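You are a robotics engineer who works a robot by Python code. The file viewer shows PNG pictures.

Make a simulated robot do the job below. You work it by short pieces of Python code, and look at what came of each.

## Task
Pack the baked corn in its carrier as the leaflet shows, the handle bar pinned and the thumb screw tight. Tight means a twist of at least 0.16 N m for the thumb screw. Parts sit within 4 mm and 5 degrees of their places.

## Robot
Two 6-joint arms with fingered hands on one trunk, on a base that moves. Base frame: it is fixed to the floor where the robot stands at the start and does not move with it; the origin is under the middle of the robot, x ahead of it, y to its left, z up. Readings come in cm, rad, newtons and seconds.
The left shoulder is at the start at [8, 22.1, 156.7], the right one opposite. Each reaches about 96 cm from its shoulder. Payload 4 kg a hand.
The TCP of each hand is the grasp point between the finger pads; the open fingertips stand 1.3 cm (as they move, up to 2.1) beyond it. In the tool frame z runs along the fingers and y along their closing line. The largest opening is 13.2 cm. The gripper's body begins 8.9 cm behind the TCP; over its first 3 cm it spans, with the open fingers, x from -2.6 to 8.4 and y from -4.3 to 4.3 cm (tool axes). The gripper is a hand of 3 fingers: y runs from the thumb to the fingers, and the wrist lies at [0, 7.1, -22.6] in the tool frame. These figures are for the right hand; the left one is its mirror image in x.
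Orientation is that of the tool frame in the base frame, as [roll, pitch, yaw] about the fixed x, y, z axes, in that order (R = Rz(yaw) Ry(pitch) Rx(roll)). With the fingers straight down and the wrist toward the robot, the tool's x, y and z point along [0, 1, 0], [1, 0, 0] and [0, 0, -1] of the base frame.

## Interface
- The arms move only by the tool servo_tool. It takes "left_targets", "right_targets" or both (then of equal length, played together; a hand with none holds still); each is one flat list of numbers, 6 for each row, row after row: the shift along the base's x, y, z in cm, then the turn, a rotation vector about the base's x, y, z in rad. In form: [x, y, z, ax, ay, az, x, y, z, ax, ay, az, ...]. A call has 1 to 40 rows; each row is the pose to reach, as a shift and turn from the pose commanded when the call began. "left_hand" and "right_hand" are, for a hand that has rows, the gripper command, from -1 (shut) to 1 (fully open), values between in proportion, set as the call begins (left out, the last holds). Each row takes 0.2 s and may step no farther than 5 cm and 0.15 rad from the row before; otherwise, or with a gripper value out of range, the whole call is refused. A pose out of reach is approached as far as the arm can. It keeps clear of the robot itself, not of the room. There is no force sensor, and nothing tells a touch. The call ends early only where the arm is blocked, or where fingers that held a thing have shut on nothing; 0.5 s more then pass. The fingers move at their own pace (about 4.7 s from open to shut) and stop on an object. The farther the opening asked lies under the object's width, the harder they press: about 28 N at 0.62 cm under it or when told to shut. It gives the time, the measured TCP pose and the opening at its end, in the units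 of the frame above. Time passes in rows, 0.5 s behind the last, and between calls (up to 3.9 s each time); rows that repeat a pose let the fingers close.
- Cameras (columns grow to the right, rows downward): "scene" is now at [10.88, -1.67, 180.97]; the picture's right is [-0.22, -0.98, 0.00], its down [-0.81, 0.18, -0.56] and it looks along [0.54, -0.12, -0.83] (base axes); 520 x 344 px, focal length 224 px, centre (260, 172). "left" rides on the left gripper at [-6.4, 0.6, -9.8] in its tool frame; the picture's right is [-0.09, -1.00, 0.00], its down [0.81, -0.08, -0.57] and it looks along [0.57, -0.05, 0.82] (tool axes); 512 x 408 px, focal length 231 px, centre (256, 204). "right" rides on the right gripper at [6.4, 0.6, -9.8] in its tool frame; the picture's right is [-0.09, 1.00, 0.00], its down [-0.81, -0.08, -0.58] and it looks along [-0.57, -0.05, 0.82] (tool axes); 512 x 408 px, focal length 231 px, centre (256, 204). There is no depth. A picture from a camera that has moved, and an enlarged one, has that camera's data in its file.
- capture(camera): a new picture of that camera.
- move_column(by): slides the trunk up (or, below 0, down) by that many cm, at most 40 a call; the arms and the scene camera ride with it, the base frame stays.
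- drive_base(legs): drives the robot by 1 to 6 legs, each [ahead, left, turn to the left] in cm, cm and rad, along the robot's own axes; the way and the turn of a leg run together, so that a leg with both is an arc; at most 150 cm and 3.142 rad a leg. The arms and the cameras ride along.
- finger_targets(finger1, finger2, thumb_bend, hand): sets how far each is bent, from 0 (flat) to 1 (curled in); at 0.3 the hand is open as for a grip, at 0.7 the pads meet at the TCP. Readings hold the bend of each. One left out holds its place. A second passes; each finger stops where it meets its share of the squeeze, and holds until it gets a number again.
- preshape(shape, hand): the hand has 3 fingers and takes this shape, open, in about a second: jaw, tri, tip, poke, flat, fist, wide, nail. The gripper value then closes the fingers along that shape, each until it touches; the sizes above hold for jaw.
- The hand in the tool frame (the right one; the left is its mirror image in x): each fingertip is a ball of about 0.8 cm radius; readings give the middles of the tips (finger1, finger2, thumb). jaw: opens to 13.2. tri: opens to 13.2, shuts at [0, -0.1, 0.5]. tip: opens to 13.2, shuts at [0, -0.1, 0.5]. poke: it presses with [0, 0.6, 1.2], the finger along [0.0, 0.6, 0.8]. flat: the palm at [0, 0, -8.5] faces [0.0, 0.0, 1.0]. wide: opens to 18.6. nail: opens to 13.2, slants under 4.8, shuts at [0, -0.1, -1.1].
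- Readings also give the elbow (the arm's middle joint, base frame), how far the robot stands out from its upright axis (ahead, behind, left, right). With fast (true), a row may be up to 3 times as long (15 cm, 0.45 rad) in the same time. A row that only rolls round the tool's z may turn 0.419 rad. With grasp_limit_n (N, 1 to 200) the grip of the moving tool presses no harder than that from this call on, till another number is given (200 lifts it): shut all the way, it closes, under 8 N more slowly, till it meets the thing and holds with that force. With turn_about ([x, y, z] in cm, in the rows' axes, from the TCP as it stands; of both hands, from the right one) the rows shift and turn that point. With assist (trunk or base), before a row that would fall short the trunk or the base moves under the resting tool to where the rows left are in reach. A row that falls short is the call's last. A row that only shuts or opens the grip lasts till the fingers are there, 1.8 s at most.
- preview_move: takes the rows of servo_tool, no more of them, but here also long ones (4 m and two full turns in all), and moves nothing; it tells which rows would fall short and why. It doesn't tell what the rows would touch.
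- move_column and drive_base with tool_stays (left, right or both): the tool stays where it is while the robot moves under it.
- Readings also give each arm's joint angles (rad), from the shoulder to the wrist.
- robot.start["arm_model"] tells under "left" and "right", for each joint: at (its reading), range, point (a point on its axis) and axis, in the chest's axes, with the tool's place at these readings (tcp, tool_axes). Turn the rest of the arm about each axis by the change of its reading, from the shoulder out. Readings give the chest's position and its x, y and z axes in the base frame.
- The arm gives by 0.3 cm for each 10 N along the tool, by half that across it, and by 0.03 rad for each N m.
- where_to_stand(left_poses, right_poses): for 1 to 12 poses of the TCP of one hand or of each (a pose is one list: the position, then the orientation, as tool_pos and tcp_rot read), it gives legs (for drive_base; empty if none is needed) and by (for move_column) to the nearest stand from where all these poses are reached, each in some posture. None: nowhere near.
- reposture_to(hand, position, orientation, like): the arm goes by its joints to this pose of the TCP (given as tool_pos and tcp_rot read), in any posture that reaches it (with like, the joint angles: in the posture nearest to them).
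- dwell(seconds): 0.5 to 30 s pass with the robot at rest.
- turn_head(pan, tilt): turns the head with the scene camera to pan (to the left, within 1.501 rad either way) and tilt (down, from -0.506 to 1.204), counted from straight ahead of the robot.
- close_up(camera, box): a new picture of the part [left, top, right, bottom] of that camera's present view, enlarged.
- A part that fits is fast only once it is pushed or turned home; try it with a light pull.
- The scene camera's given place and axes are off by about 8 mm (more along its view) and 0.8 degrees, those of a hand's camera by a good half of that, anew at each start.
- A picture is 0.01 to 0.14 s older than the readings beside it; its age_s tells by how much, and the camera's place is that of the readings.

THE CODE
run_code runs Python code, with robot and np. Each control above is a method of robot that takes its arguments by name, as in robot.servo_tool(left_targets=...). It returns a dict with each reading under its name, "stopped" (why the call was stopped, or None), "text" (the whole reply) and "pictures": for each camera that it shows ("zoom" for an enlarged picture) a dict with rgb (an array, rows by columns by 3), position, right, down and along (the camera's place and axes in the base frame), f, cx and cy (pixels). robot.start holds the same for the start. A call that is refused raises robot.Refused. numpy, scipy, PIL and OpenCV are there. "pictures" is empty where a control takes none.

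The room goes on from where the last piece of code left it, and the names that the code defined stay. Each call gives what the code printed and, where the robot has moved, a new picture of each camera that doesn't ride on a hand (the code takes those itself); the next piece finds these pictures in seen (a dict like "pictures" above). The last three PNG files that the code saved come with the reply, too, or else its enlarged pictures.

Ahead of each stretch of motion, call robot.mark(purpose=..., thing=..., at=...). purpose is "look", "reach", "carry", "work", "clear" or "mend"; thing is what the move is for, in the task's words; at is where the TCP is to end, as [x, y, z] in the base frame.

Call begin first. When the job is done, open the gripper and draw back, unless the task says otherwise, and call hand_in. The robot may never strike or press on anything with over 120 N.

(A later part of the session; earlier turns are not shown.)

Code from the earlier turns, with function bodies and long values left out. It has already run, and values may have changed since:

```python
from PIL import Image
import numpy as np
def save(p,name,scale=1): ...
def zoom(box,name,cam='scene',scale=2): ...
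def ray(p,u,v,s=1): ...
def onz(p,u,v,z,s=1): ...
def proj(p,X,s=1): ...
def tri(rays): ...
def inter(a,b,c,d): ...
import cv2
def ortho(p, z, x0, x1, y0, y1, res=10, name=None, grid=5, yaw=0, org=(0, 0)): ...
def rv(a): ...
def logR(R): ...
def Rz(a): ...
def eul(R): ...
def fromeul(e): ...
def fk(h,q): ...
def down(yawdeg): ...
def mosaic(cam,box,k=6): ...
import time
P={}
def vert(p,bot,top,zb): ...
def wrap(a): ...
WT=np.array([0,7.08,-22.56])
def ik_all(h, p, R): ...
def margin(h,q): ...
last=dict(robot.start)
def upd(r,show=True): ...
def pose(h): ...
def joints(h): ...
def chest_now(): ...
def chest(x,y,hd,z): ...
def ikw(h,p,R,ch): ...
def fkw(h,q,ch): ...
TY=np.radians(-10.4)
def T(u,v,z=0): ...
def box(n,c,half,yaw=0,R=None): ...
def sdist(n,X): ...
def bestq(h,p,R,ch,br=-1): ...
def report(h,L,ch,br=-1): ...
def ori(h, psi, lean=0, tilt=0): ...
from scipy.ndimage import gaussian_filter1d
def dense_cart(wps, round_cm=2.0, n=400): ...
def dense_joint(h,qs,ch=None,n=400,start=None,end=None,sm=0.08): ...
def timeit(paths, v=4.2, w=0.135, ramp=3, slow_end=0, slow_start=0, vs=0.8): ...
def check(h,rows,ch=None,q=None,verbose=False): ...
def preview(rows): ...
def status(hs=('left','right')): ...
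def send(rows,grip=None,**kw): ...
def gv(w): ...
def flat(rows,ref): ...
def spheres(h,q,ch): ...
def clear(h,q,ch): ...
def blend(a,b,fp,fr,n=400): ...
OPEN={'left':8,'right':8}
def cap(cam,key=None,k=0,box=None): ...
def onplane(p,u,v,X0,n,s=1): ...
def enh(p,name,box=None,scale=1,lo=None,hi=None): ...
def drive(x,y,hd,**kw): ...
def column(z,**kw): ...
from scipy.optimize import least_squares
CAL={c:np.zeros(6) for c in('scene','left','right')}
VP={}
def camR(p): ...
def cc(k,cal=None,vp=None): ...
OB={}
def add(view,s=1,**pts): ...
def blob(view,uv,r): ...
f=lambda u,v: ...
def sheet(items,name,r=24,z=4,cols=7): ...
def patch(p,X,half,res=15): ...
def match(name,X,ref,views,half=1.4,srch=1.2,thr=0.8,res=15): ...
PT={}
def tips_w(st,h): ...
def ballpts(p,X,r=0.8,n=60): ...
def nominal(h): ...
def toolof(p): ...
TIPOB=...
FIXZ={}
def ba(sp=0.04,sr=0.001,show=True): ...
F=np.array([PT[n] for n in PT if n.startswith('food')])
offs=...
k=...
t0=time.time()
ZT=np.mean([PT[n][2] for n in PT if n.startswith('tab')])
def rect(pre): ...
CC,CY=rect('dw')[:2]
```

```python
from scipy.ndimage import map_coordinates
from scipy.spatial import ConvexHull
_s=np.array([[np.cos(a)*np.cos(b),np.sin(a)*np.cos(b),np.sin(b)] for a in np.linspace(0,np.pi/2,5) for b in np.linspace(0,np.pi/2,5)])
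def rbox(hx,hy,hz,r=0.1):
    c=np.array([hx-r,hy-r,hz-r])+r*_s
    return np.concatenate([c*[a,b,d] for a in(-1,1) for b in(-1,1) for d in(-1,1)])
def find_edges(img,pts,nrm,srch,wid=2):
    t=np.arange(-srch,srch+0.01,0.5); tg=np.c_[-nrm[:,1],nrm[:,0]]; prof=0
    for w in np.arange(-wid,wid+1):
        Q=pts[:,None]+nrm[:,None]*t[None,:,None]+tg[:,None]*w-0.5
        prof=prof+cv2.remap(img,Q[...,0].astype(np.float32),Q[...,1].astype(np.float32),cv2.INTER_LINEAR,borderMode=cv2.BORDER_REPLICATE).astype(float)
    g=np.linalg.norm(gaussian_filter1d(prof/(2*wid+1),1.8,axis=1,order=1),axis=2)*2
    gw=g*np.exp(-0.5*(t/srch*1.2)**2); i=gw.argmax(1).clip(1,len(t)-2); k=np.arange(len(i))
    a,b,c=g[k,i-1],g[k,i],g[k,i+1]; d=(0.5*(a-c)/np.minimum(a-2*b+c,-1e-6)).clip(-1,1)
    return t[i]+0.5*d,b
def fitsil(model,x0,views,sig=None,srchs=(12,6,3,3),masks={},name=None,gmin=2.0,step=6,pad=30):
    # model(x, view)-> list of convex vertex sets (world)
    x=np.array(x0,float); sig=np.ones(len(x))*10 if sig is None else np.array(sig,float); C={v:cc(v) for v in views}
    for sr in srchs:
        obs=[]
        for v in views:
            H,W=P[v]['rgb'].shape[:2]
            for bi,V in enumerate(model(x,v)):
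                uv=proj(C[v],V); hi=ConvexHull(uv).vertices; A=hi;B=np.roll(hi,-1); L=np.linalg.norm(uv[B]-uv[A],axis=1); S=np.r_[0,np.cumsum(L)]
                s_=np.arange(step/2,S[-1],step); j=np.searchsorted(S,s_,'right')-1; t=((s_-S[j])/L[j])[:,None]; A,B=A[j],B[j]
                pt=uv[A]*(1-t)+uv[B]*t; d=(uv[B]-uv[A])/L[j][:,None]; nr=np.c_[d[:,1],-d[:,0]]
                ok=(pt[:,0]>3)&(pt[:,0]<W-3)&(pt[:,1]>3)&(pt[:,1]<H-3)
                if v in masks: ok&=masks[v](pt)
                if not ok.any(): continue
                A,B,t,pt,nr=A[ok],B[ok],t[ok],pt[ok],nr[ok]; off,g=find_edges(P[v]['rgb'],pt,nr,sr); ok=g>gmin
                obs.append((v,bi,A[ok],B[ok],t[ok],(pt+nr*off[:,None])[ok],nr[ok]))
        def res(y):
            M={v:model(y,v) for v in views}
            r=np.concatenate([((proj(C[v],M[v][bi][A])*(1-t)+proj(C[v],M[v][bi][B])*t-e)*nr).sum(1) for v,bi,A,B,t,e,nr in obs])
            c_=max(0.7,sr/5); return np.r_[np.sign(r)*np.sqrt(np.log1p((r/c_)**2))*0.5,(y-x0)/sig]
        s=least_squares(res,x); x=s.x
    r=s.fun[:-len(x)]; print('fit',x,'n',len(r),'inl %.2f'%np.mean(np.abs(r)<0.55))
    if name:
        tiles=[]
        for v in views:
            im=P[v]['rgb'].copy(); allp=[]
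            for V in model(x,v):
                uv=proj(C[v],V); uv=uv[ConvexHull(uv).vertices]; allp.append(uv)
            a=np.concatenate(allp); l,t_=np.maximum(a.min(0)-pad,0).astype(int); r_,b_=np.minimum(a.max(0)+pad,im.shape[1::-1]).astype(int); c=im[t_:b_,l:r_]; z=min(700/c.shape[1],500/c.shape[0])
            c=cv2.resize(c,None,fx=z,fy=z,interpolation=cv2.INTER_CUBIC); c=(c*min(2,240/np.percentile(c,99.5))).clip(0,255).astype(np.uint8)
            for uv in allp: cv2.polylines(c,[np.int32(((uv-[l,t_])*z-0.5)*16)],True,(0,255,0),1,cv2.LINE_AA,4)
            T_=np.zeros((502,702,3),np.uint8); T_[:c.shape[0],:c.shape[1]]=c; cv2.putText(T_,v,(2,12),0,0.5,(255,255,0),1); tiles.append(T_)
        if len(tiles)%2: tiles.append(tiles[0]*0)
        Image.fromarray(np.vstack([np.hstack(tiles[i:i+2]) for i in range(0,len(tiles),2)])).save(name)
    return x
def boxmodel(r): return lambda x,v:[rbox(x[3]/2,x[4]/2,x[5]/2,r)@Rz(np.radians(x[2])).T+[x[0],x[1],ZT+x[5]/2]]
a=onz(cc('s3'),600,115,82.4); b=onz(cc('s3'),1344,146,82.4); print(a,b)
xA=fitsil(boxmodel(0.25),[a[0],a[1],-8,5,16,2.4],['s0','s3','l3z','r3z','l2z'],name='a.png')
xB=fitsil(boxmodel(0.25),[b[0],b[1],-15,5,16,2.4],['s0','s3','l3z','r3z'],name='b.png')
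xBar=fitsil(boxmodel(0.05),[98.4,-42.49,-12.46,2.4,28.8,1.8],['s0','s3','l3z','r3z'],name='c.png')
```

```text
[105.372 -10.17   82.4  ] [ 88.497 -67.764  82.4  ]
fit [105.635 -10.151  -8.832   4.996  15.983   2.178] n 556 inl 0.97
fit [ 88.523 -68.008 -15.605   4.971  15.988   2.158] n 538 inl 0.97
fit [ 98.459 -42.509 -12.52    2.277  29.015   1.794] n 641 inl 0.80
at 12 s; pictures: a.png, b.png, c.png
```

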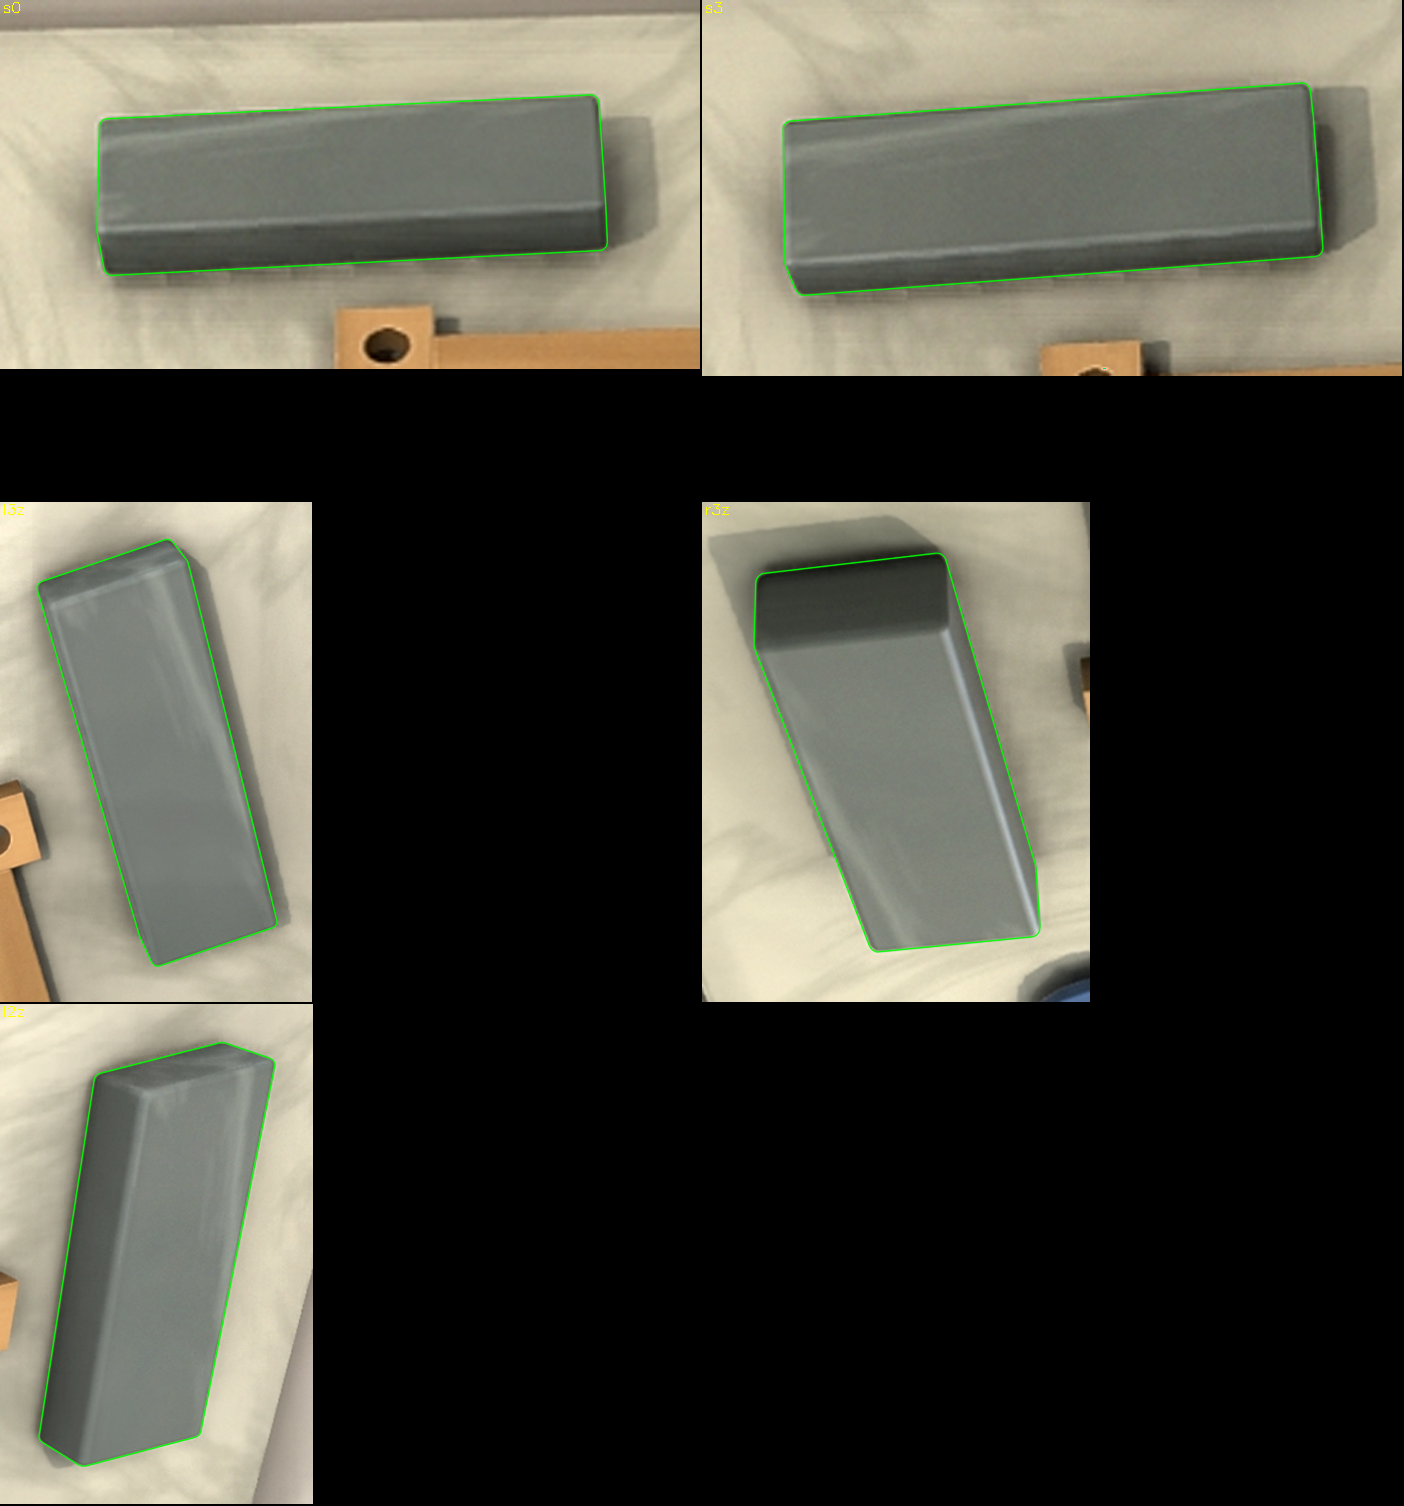

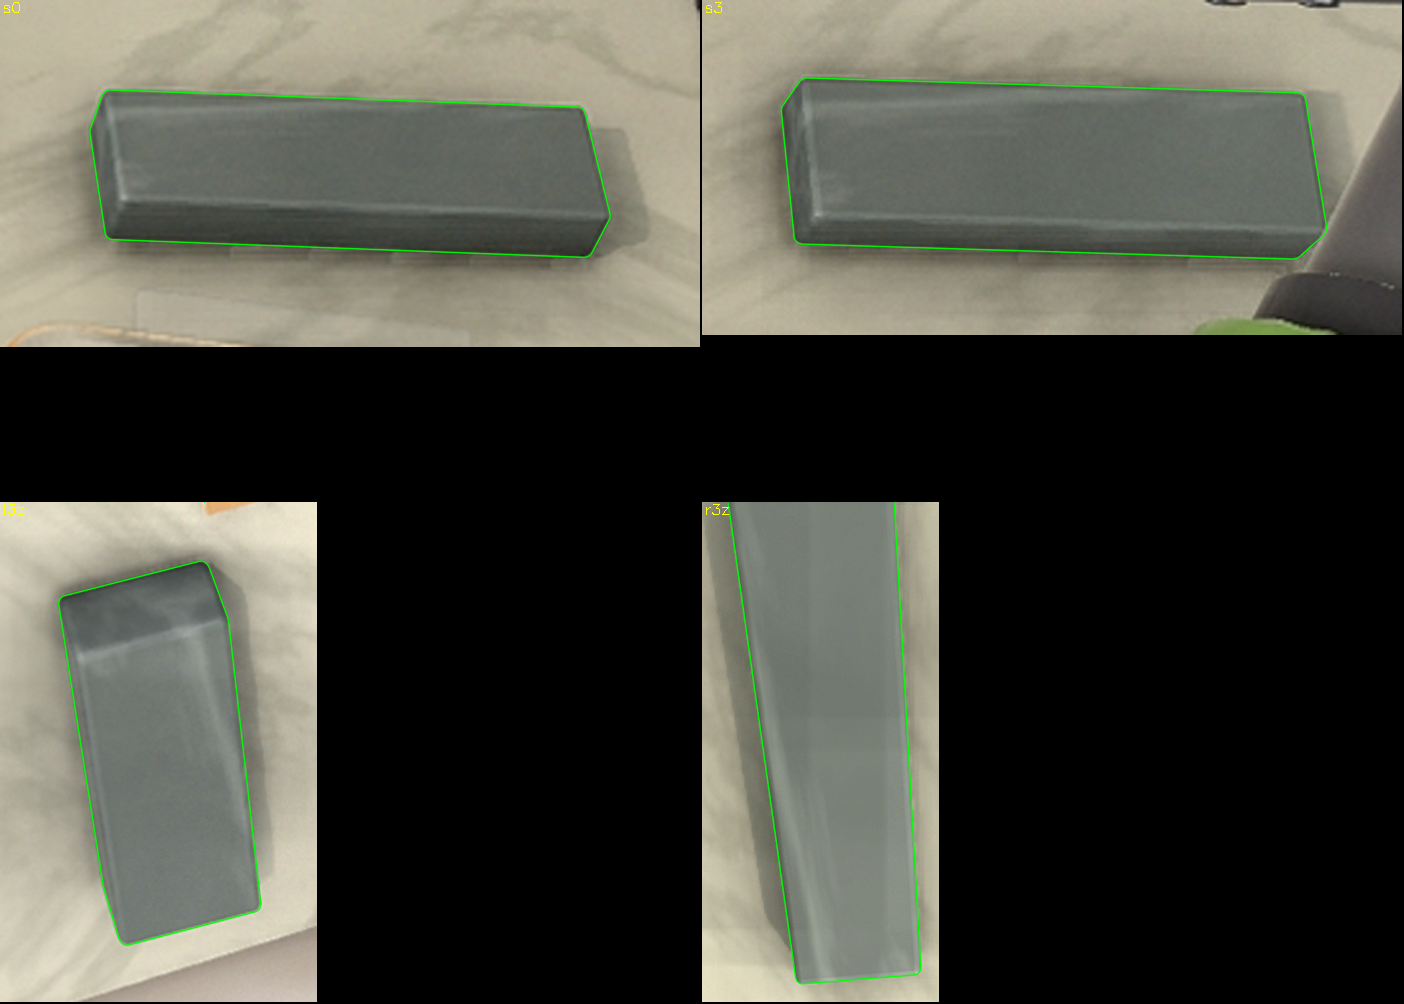

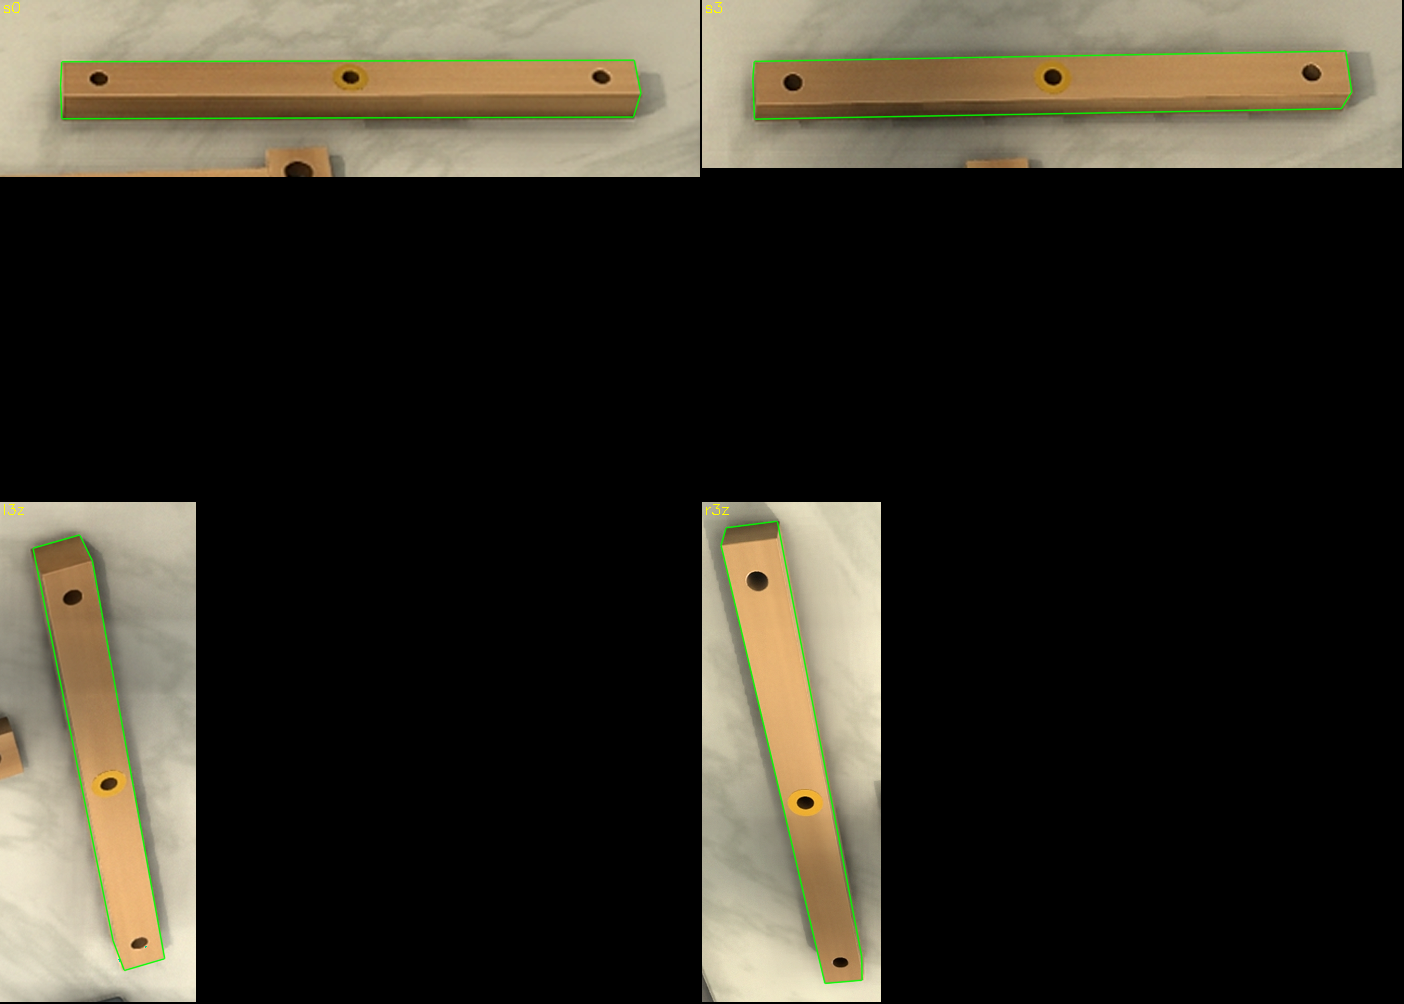

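```python
def T3(*obs):
    X,e=tri([ray(cc(o[0]),*o[1:]) for o in obs]); return X,np.round(e,2)
print('near-left tab',T3(('r2z',707,434,0.5),('r1z',358,532),('s3',1248,643)))
print('far-left tab',T3(('r3z',509,494,0.6),('s3',1258,232)))
zt=85.2
pts=[onz(cc('r2z'),727,175,zt,0.5),onz(cc('r2z'),707,435,zt,0.5),onz(cc('r3z'),563,166,zt,0.6),onz(cc('r3z'),509,495,zt,0.6)]; print(np.array(pts))
DC=np.mean(pts,0); d=pts[2]+pts[3]-pts[0]-pts[1]; DY=np.degrees(np.arctan2(d[1],d[0])); print(DC,DY,np.linalg.norm(d)/2,np.linalg.norm(pts[0]-pts[1]))
ims=[ortho(cc(v),zt,-17,17,-12,12,22,None,2,np.radians(DY),DC) for v in('r2z','r3z','r1','s0')]
Image.fromarray(np.hstack(ims[:2])).save('a.png');Image.fromarray(np.hstack(ims[2:])).save('b.png')
enh(P['l3z'],'c.png',[470,2040,1090,2430],2)
def toC(X): return Rz(np.radians(-CY))@(np.array(X)-[CC[0],CC[1],0])
def C(x,y,z): return Rz(np.radians(CY))@np.array([x,y,z],float)+[CC[0],CC[1],0]
ex=Rz(np.radians(CY))[:,0]
for uv in [(1294,233),(1365,228),(1313,249),(1343,246),(1313,263),(1344,260)]: print('postB',toC(onplane(cc('s0'),*uv,C(10.2,0,0),ex)))
print('red',T3(('s3',521,752),('s0',1077,537)),T3(('s3',527,404),('s0',1090,292)),T3(('s3',285,763),('s0',879,541)))
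for v,uv in (('s3',(700,39)),('s3',(1200,13)),('l3',(640*1.5,410*1.5)),('l3',(650*1.5,380*1.5)),('r1',(577,381)),('r1',(598,355))): print('back',Rz(-TY)@onz(cc(v),*uv,ZT))
print('leaf',T3(('l2',806,252,2/3),('s0',654,269)),onz(cc('s0'),717,620,ZT),onz(cc('s0'),209,588,ZT),onz(cc('s0'),64,238,108))
```

```text
near-left tab (array([ 53.796, -45.454,  84.707]), array([0.08, 0.05, 0.13]))
far-left tab (array([ 82.475, -57.223,  84.592]), array([0.08, 0.08]))
[[ 49.807 -54.904  85.2  ]
 [ 53.635 -45.585  85.2  ]
 [ 78.91  -66.778  85.2  ]
 [ 82.62  -57.395  85.2  ]]
[ 66.243 -56.165  85.2  ] -22.180874144199937 31.365075378341498 10.074441782514628
postB [ 10.2     2.836 100.623]
postB [ 10.2    -2.664 100.413]
postB [10.2    1.33  98.407]
postB [10.2   -1.03  98.424]
postB [10.2    1.297 96.608]
postB [10.2   -1.177 96.61 ]
red (array([58.614,  3.37 , 88.022]), array([0., 0.])) (array([81.153, -0.93 , 88.168]), array([0.04, 0.04])) (array([61.525, 18.016, 88.201]), array([0.01, 0.01]))
back [113.537   0.74   79.968]
back [113.672 -42.206  79.968]
back [114.068  10.684  79.968]
back [116.006  14.511  79.968]
back [ 50.843 -64.973  79.968]
back [ 52.096 -67.952  79.968]
leaf (array([ 76.152,  28.115, 106.371]), array([0.01, 0.01])) [61.848 32.726 79.968] [73.738 72.554 79.968] [ 86.486  67.096 108.   ]
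at 12 s; pictures: a.png, b.png, c.png
```

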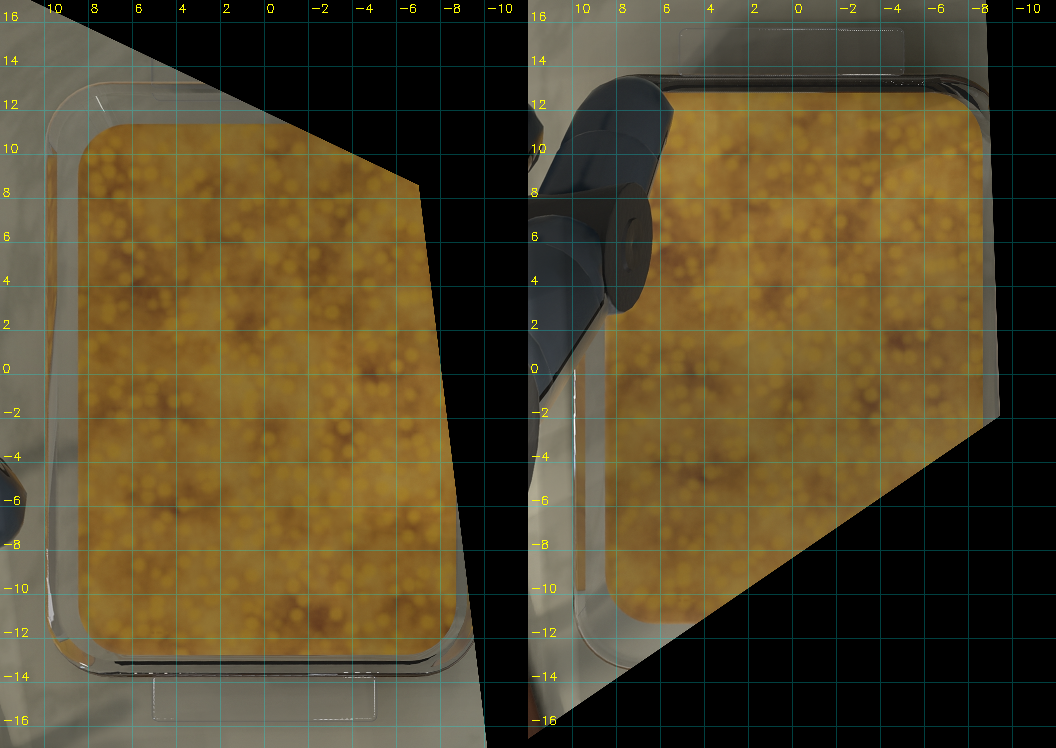

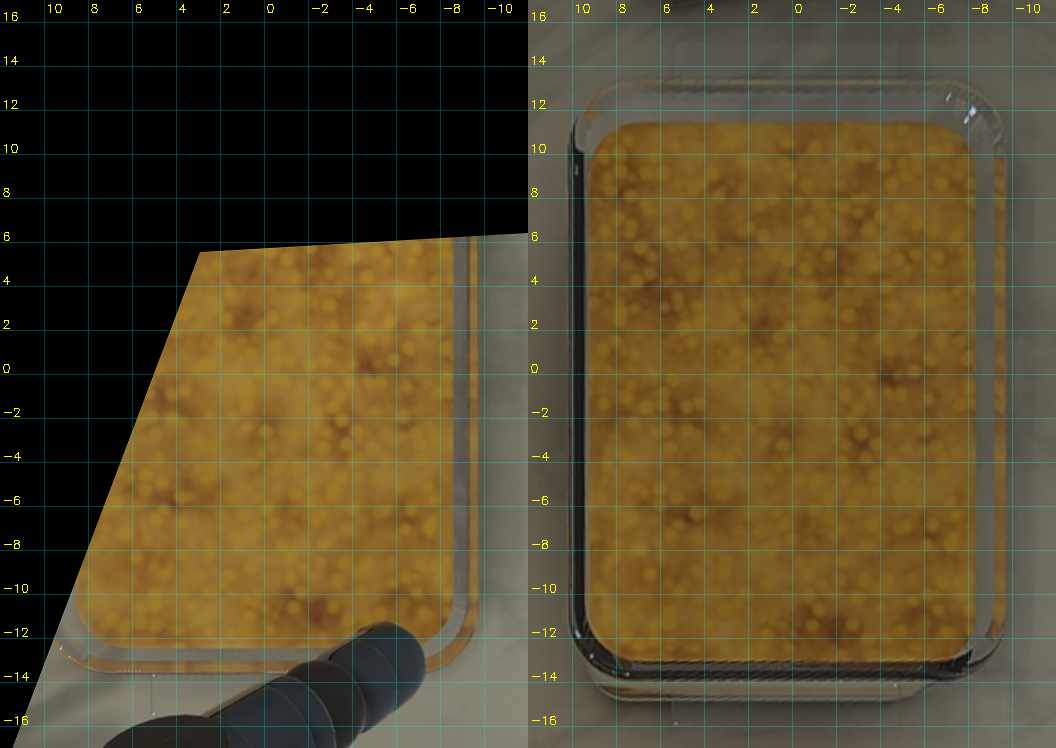

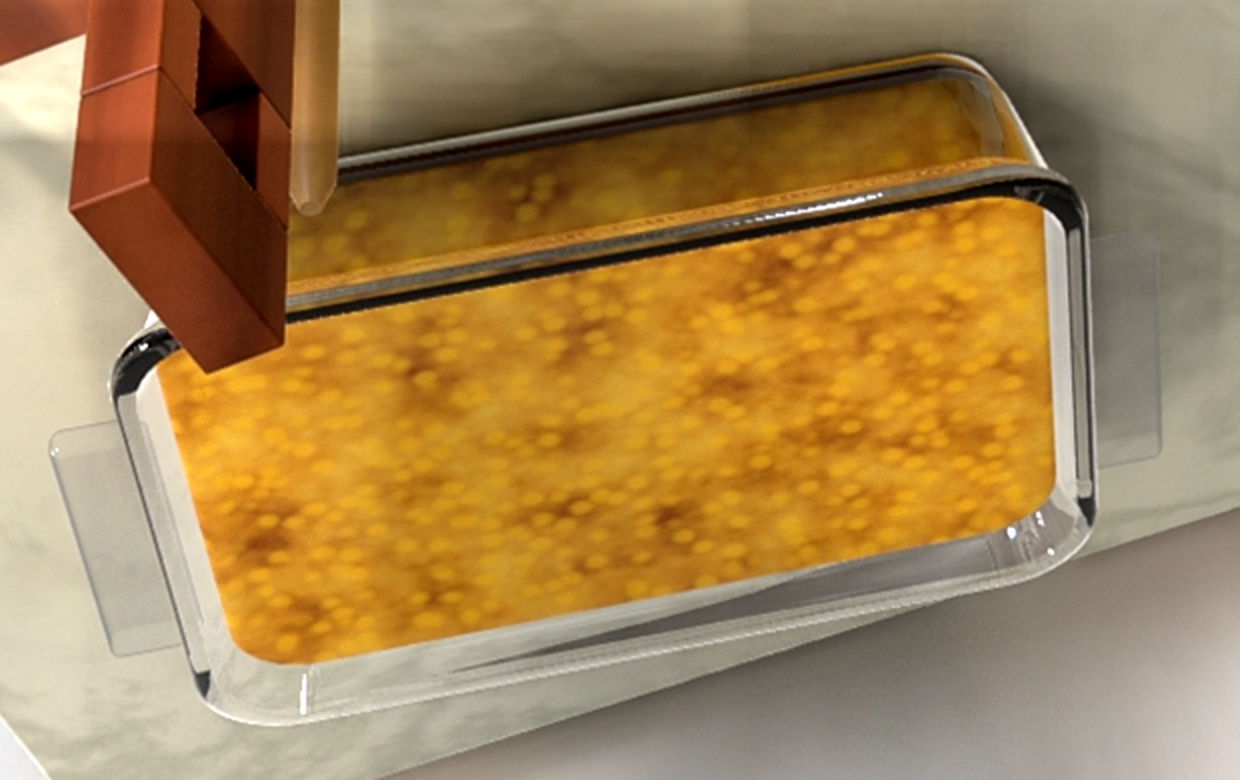

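```python
ZT=79.97; ZB=81.4
box('table',T(82.3,42,ZT-2),(31.5,107,2),-10.4); box('backwall',T(125,0,130),(10,300,130),-10.4); box('rightwall',T(0,-76.5,130),(300,10,130),-10.4)
box('red',(71.3,8.6,ZT+4),(12.5,8.5,4.2),-11); box('postF',C(-11.1,0,90.2),(0.9,2.8,10.3),CY); box('postB',C(11.1,0,90.2),(0.9,2.8,10.3),CY)
a,b,c,d=[np.array(x) for x in ((61.85,32.7,80),(73.7,72.6,80),(76.15,28.1,106.4),(88,68,106.4))]
e2=(b-a)/np.linalg.norm(b-a); e3=(c-a)-e2*((c-a)@e2); e3/=np.linalg.norm(e3)
box('leaflet',(a+b+c+d)/4,(0.5,21.3,15.3),R=np.array([np.cross(e2,e3),e2,e3]).T)
RB=down(xB[2]-180); gB=np.array([xB[0],xB[1],ZT+2.0]); Rp=down(CY-90); pl=C(0,-8,ZB+2.05)
up=lambda p,dz: np.array(p,float)+[0,0,dz]
for z in (146,150):
    ch=(np.r_[chest_now()[0][:2],z],chest_now()[1])
    r1=timeit({'right':dense_cart([(up(pose('right')[0],z-156.7),pose('right')[1]),(up(gB,6),RB),(gB,RB)])},slow_end=1)
    q=check('right',r1['right'],ch)
    r2=timeit({'right':dense_cart([(gB,RB),(up(gB,9),RB),(C(3,-22,94.5),down(CY-100)),(up(pl,11),Rp),(up(pl,2.5),Rp)])})
    check('right',r2['right'],ch,q)
    report('right',[('A',(xA[0],xA[1],ZT+2),down(xA[2]-180))],ch); print(clear('left',joints('left'),ch))
```

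```text
right 7 rows; margin(j,row) (0.36, 5, 0) clear (6.3, 'cam-rightwall', 4) maxstep 0.13 sing 0.92 q_end [ 0.71  0.25  1.25  0.42 -0.92  2.46]
right 21 rows; margin(j,row) (-0.12, 4, 14) clear (3.9, 'cam-postB', 18) maxstep 0.27 sing 0.95 q_end [ 0.02 -0.69  2.19  0.7  -1.52  1.52]
  right A (array([-0.53,  0.53,  0.83, -0.52, -0.81, -2.29]), np.float64(0.71), (3.0, 'finger-backwall'))
(8.6, 'fore-leaflet')
right 8 rows; margin(j,row) (0.36, 5, 0) clear (6.3, 'cam-rightwall', 5) maxstep 0.14 sing 0.80 q_end [ 0.71  0.28  1.09  0.47 -0.8   2.38]
right 21 rows; margin(j,row) (-0.03, 4, 14) clear (3.9, 'cam-postB', 18) maxstep 0.27 sing 0.84 q_end [ 0.02 -0.66  2.06  0.71 -1.44  1.46]
  right A (array([-0.53,  0.63,  0.53, -0.65, -0.64, -2.12]), np.float64(0.49), (3.0, 'finger-backwall'))
(11.2, 'upper-leaflet')
at 12 s; pictures: none, as the robot has not moved
```

```python
robot.mark(purpose='reach',thing='stone at the right',at=gB.tolist())
column(149)
def plan(h,wps,round_cm=2.0,**kw):
    rows=timeit({h:dense_cart([pose(h)]+wps,round_cm)},**kw); q=check(h,rows[h]); return rows
rows=plan('right',[(up(gB,6),RB),(gB,RB)],slow_end=0.5)
send(rows,grip={'right':gv(6.8)}); OPEN['right']=6.8
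save(cap('right','r4',3),'a.png',2/3)
print(toolof(P['r4'])[0]-gB, last['right_fingertips'])
print(fitsil(boxmodel(0.25),xB,['r4'],sig=[1,1,2,.001,.001,.001],name='b.png')-xB)
```

```text
left [102.43, 18.56, 113.83] [-3.027, 0.191, -2.088] open 8.07 bend [0.46, 0.46, 0.45] q [ 0.3   0.25  2.11  0.4  -1.61  2.5 ]
right [88.39, -63.67, 97.02] [-3.142, 0.001, -1.829] open 8.0 bend [0.46, 0.46, 0.45] q [ 0.65  0.17  1.72  0.32 -1.26  2.66]
t 13.5 chest [43.33, -9.91, 148.99] base [42.66, -9.93, -0.086]
right 8 rows; margin(j,row) (0.35, 5, 0) clear (6.3, 'cam-rightwall', 5) maxstep 0.13 sing 0.83 q_end [ 0.71  0.27  1.14  0.46 -0.83  2.41]
right err [-0.203 -0.072  0.03 ] [-0.126 -0.238 -0.22 ]
right [88.32, -68.08, 82.0] [-3.137, -0.001, -1.847] open 6.77 bend [0.5, 0.5, 0.49] q [ 0.72  0.26  1.15  0.46 -0.83  2.4 ]
t 15.6 chest [43.28, -9.93, 149.02] base [42.66, -9.93, -0.086]
[ 0.012 -0.056  0.005] [[1.21, 4.18, 0.41], [-1.19, 4.24, 0.51], [0.01, -4.32, 0.4]]
fit [ 88.585 -68.087 -15.472   4.972  15.988   2.159] n 322 inl 0.86
[ 0.062 -0.079  0.133  0.001  0.     0.001]
at 16 s; pictures: scene, a.png, b.png
```

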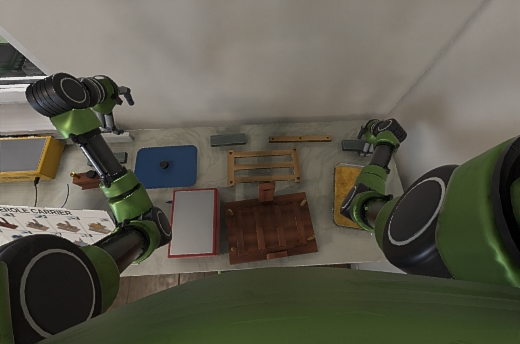

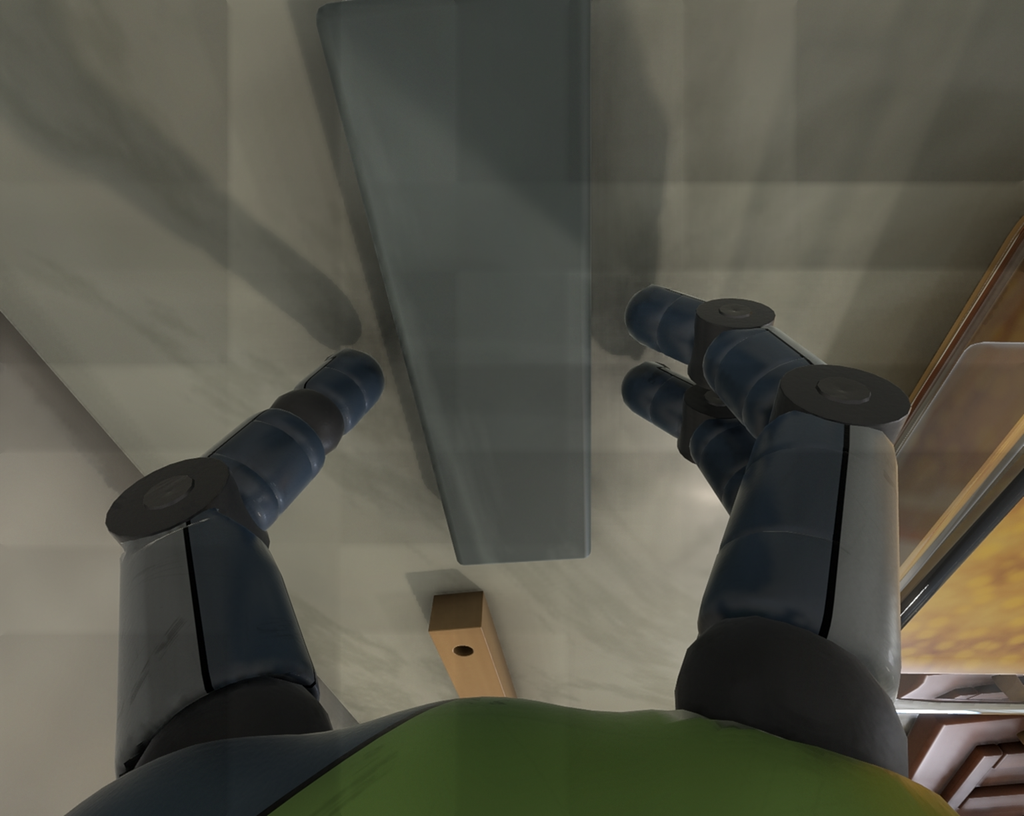

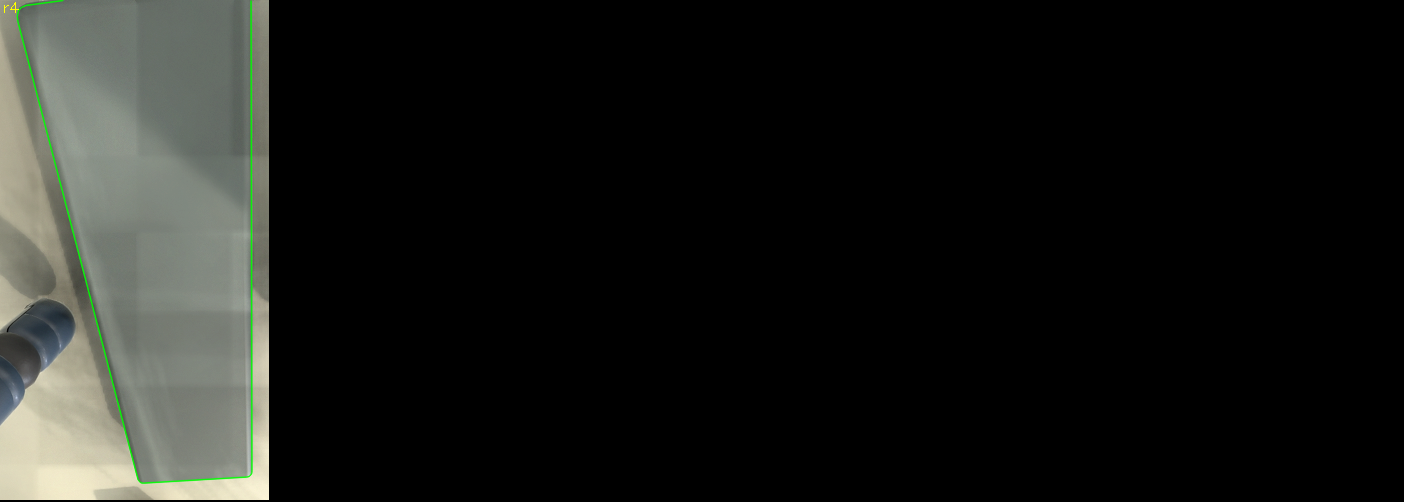

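```python
cap('right','r4z',6,[424,90,512,370])
def pose(h): return toolof(cap(h))
def grip(h,w,n=1,**kw):
    hs=[h] if isinstance(h,str) else h; a={}
    for x in hs: a[x+'_targets']=[0.0]*6*n; a[x+'_hand']=float(max(-1,gv(w)))
    r=upd(robot.servo_tool(**a,**kw)); status(hs)
    for x in hs: print(last[x+'_fingertips']); OPEN[x]=last[x+'_opening']
    return r
grip('right',0)
assert 4.4<last['right_opening']<5.3
robot.mark(purpose='carry',thing='stone into the right pocket',at=pl.tolist())
rows=plan('right',[(up(gB,9),RB),(C(4,-22,94.5),ori('right',CY-118,5)),(up(pl,10.5),ori('right',CY-93,5)),(up(pl,2.0),Rp)],round_cm=2.5); preview(rows)
```

```text
right [88.42, -68.08, 81.94] [-3.139, -0.001, -1.847] open 4.61 bend [0.57, 0.57, 0.56] q [ 0.72  0.26  1.15  0.46 -0.83  2.4 ]
t 17.2 chest [43.35, -9.96, 149.02] base [42.66, -9.93, -0.086]
[[1.15, 2.99, 0.59], [-1.22, 3.05, 0.52], [-0.04, -3.12, 0.3]]
right 19 rows; margin(j,row) (0.21, 2, 14) clear (3.9, 'cam-postB', 18) maxstep 0.28 sing 0.86 q_end [ 0.   -0.67  2.08  0.71 -1.44  1.47]
right hand would fall short: row 11, 12, 13, 14, 15, 16, 17, 18, 19 (row 11: the arm would meet the robot's body; short by 1.4 cm and 0.052 rad; another posture of the arm reaches the last pose; with assist the robot looks for a place from which the rows are in reach)
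right fingertips at the last pose, as now bent (base frame): [[63.5, -29.9, 85.0], [61.1, -29.7, 85.0], [62.9, -23.8, 85.2]]
at 17 s; pictures: scene, 358_zoom.png, 359_zoom.png, 360_zoom.png
```

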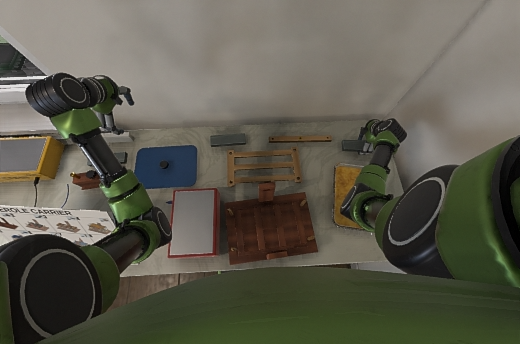

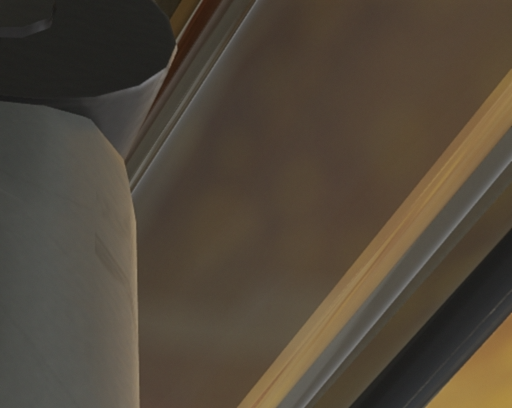

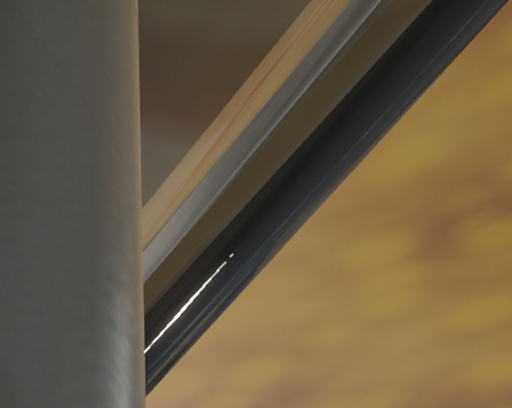

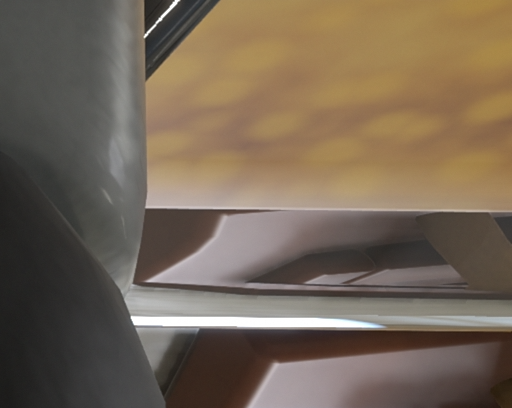

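```python
import re
check('right',rows['right'],verbose=True)
def pv_joint(h,qs):
    ch=chest_now(); ref=fkw(h,joints(h),ch)[:2]
    r=robot.preview_move(**{h+'_targets':flat([fkw(h,q,ch)[:2] for q in qs],ref)}); t=r['text'].split('\n')[0]
    m=re.search(r'row (\d+)',t) if 'short' in t else None
    return (int(m.group(1))-1 if m else None),t[t.find('('):][:70]
q0=joints('right')
for q1 in (-1.8,-1.5,-1.2,-0.9,-0.6,-0.3,0,0.15,0.3,0.6,0.9,1.3):
    qa=np.array([q1,0.7,1.6,0.6,-1.2,1.8]); q2s=np.arange(0.65,-0.9,-0.05)
    qs=list(np.linspace(q0,[q0[0],*qa[1:]],3)[1:])+list(np.linspace([q0[0],*qa[1:]],qa,7)[1:])+[np.array([q1,x,min(2.1,1.6+(0.7-x)*0.6),0.6,-1.2,1.8]) for x in q2s]
    i,t=pv_joint('right',qs); print(q1,None if i is None else (np.round(qs[i],2),fk('right',qs[i])[2][2]),t)
save(P['r4z'],'a.png',0.6)
```

```text
0 [ 88.5 -68.   83.2] [ 0.71  0.26  1.19  0.44 -0.86  2.43] (6.4, 'cam-rightwall')
1 [ 88.5 -68.   85.9] [ 0.71  0.24  1.29  0.41 -0.94  2.48] (6.4, 'cam-rightwall')
2 [ 88.1 -67.5  89.7] [ 0.71  0.21  1.44  0.4  -1.06  2.5 ] (6.8, 'cam-rightwall')
3 [ 85.8 -64.9  91.3] [ 0.72  0.13  1.6   0.45 -1.17  2.4 ] (8.9, 'cam-rightwall')
4 [ 83.5 -62.2  91.7] [ 0.73  0.04  1.71  0.51 -1.25  2.28] (11.3, 'cam-rightwall')
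5 [ 81.1 -59.4  92.1] [ 0.74 -0.04  1.81  0.57 -1.33  2.16] (10.2, 'upper-postF')
6 [ 78.7 -56.7  92.5] [ 0.76 -0.12  1.9   0.62 -1.41  2.05] (8.7, 'upper-postF')
7 [ 76.3 -53.9  92.8] [ 0.77 -0.2   1.99  0.66 -1.49  1.93] (7.7, 'upper-postF')
8 [ 73.9 -51.2  93.2] [ 0.78 -0.28  2.07  0.69 -1.57  1.82] (7.5, 'upper-postF')
9 [ 71.5 -48.4  93.5] [ 0.79 -0.36  2.14  0.71 -1.64  1.71] (8.0, 'upper-postF')
10 [ 69.1 -45.6  93.9] [ 0.8  -0.44  2.21  0.72 -1.71  1.59] (9.2, 'upper-postF')
11 [ 66.8 -42.8  94.2] [ 0.8  -0.53  2.27  0.72 -1.77  1.47] (10.0, 'fore-postF')
12 [ 65.1 -39.5  94.4] [ 0.75 -0.61  2.31  0.71 -1.79  1.38] (10.6, 'fore-postF')
13 [ 64.2 -35.6  94.3] [ 0.6  -0.69  2.34  0.71 -1.74  1.37] (11.4, 'finger-postB')
14 [ 63.5 -31.7  94.1] [ 0.37 -0.74  2.36  0.71 -1.64  1.42] (9.6, 'finger-postB')
15 [ 62.9 -27.9  93.1] [ 0.09 -0.77  2.34  0.7  -1.5   1.53] (6.5, 'cam-postB')
16 [ 62.7 -26.8  89.4] [ 0.   -0.72  2.22  0.7  -1.45  1.52] (4.3, 'cam-postB')
17 [ 62.7 -26.8  86.8] [ 0.   -0.69  2.13  0.71 -1.44  1.49] (4.0, 'cam-postB')
18 [ 62.7 -26.8  85.4] [ 0.   -0.67  2.08  0.71 -1.44  1.47] (3.9, 'cam-postB')
right 19 rows; margin(j,row) (0.21, 2, 14) clear (3.9, 'cam-postB', 18) maxstep 0.28 sing 0.86 q_end [ 0.   -0.67  2.08  0.71 -1.44  1.47]
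-1.8 (array([-0.96,  0.7 ,  1.6 ,  0.6 , -1.2 ,  1.8 ]), array([ 23.216,   0.088, -26.171])) (row 6: the arm would meet the other arm; short by 17.1 cm and 0.244 r
-1.5 (array([-0.76,  0.7 ,  1.6 ,  0.6 , -1.2 ,  1.8 ]), array([ 27.315,  -3.433, -26.163])) (row 6: the arm would meet the other arm; short by 1.1 cm and 0.017 ra
-1.2 (array([-0.88,  0.7 ,  1.6 ,  0.6 , -1.2 ,  1.8 ]), array([ 24.95 ,  -1.23 , -26.168])) (row 7: the arm would meet the other arm; short by 10.5 cm and 0.157 r
-0.9 (array([-0.9,  0.7,  1.6,  0.6, -1.2,  1.8]), array([ 24.54 ,  -0.898, -26.168])) (row 8: the arm would meet the other arm; short by 11.8 cm and 0.175 r
-0.6 None h
-0.3 None h
0 None h
0.15 None h
0.3 (array([ 0.3 , -0.45,  2.1 ,  0.6 , -1.2 ,  1.8 ]), array([ -4.579, -18.286, -35.415])) (row 31: the arm would meet the robot's body; short by 3.1 cm and 0.05
0.6 (array([ 0.6 , -0.45,  2.1 ,  0.6 , -1.2 ,  1.8 ]), array([ -2.903, -14.816, -35.411])) (row 31: the arm would meet the robot's body; short by 2.0 cm and 0.03
0.9 (array([ 0.9 , -0.45,  2.1 ,  0.6 , -1.2 ,  1.8 ]), array([ -0.277, -11.995, -35.405])) (row 31: the arm would meet the robot's body; short by 3.1 cm and 0.05
1.3 None h
at 17 s; pictures: scene, a.png
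```

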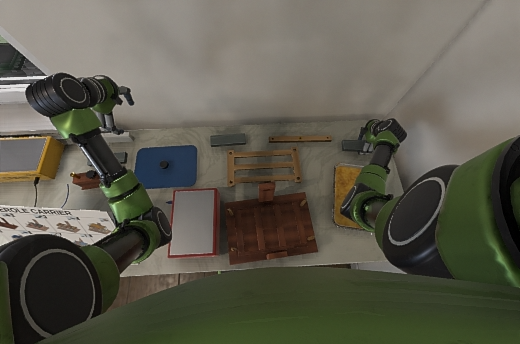

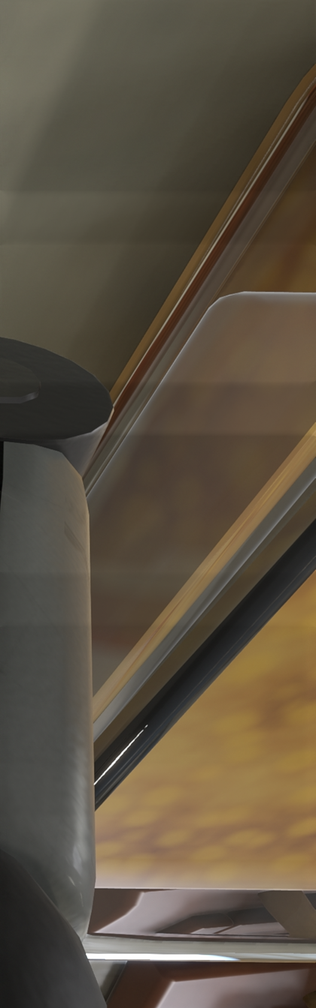

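```python
_m=margin
def margin(h,q):
    m=_m(h,q); m[1]=min(m[1],max(q[1]+0.42,0.17-q[0])); return m
print(ori('right',CY-90,0,-10)@WT)
rows=plan('right',[(up(gB,9),RB),(C(17,-24,94),ori('right',CY-112,0,-6)),(C(8,-14,94),ori('right',CY-97,0,-9)),(up(pl,10),ori('right',CY-90,0,-3)),(up(pl,2.0),Rp)],round_cm=2.0)
check('right',rows['right'],verbose=True); preview(rows)
```

```text
[-0.314 -3.039 23.447]
right 21 rows; margin(j,row) (0.03, 1, 15) clear (3.7, 'cam-postB', 18) maxstep 0.15 sing 0.86 q_end [ 0.   -0.67  2.08  0.71 -1.44  1.47]
0 [ 88.5 -68.   83.3] [ 0.71  0.26  1.19  0.44 -0.86  2.43] (6.4, 'cam-rightwall')
1 [ 88.5 -68.   86.1] [ 0.71  0.24  1.3   0.41 -0.95  2.48] (6.4, 'cam-rightwall')
2 [ 88.3 -67.6  90.2] [ 0.71  0.22  1.44  0.39 -1.07  2.51] (6.7, 'cam-rightwall')
3 [ 87.3 -65.3  91.3] [ 0.7   0.17  1.54  0.44 -1.18  2.41] (8.8, 'cam-rightwall')
4 [ 86.2 -62.9  91.6] [ 0.69  0.13  1.61  0.49 -1.25  2.3 ] (11.0, 'cam-rightwall')
5 [ 85.2 -60.6  91.9] [ 0.68  0.09  1.68  0.52 -1.33  2.21] (12.9, 'upper-postF')
6 [ 84.1 -58.3  92.2] [ 0.66  0.04  1.74  0.55 -1.41  2.12] (11.8, 'upper-postF')
7 [ 83.1 -55.9  92.5] [ 0.64  0.    1.79  0.58 -1.49  2.03] (10.9, 'upper-postF')
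8 [ 82.  -53.6  92.8] [ 0.61 -0.03  1.84  0.6  -1.57  1.95] (10.1, 'upper-postF')
9 [ 81.  -51.3  93.1] [ 0.58 -0.07  1.89  0.61 -1.64  1.88] (9.4, 'upper-postF')
10 [ 79.9 -48.9  93.4] [ 0.54 -0.11  1.94  0.62 -1.71  1.81] (8.9, 'upper-postF')
11 [ 78.9 -46.6  93.7] [ 0.5  -0.15  1.99  0.62 -1.77  1.74] (8.6, 'upper-postF')
12 [ 77.3 -43.7  94. ] [ 0.44 -0.2   2.05  0.61 -1.82  1.69] (8.6, 'upper-postF')
13 [ 74.9 -40.3  94. ] [ 0.36 -0.29  2.13  0.6  -1.82  1.67] (9.6, 'upper-postF')
14 [ 72.4 -36.9  94. ] [ 0.25 -0.38  2.2   0.57 -1.79  1.67] (9.1, 'palm-postB')
15 [ 69.8 -33.6  94. ] [ 0.14 -0.48  2.25  0.56 -1.74  1.68] (6.3, 'finger-postB')
16 [ 66.9 -30.7  93.8] [ 0.06 -0.57  2.3   0.59 -1.68  1.68] (5.9, 'finger-postB')
17 [ 63.8 -27.8  93.2] [-0.03 -0.67  2.32  0.63 -1.59  1.67] (4.6, 'cam-postB')
18 [ 62.7 -26.8  89.6] [-0.04 -0.69  2.22  0.67 -1.5   1.59] (3.7, 'cam-postB')
19 [ 62.7 -26.8  86.8] [-0.01 -0.68  2.13  0.7  -1.46  1.51] (3.8, 'cam-postB')
20 [ 62.7 -26.8  85.4] [ 0.   -0.67  2.08  0.71 -1.44  1.47] (3.9, 'cam-postB')
right 21 rows; margin(j,row) (0.03, 1, 15) clear (3.7, 'cam-postB', 18) maxstep 0.15 sing 0.86 q_end [ 0.   -0.67  2.08  0.71 -1.44  1.47]
every row is in reach
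right fingertips at the last pose, as now bent (base frame): [[63.5, -29.9, 85.0], [61.1, -29.7, 85.0], [62.9, -23.8, 85.2]]
at 17 s; pictures: scene
```

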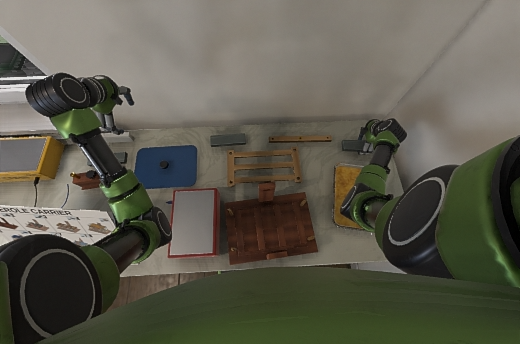

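```python
send(rows)
cap('right','r5',3); cap('scene','s5',6,[215,130,335,280]); cap('left','l5',6,[120,270,300,408])
STONE=rbox(2.5,8,1.1,0.25)
def rigid(V,p0,R0_): return lambda x,v:[b@(rv(np.radians(x[3:6]))@R0_).T+p0+x[:3] for b in (V if isinstance(V,list) else [V])]
p,R=pose('right'); s0_=up(p,-0.9); Rs=Rz(np.radians(CY+90))
x=fitsil(rigid(STONE,s0_,Rs),np.zeros(6),['r5'],sig=[1,1,1,3,3,3])
print(toC(s0_+x[:3]))
save(P['r5'],'a.png',2/3); save(P['s5'],'b.png'); save(P['l5'],'c.png')
```

```text
right err [-0.067 -0.008  0.002] [0.188 0.16  0.243]
right [62.54, -26.71, 85.57] [-3.139, 0.004, -0.101] open 4.61 bend [0.57, 0.57, 0.56] q [ 0.02 -0.67  2.08  0.71 -1.46  1.46]
t 21.9 chest [43.18, -9.75, 149.0] base [42.66, -9.93, -0.086]
fit [ 0.023 -0.068  0.087 -1.343  0.218  0.464] n 316 inl 0.91
[-0.036 -8.08  84.639]
at 22 s; pictures: scene, a.png, b.png, c.png
```

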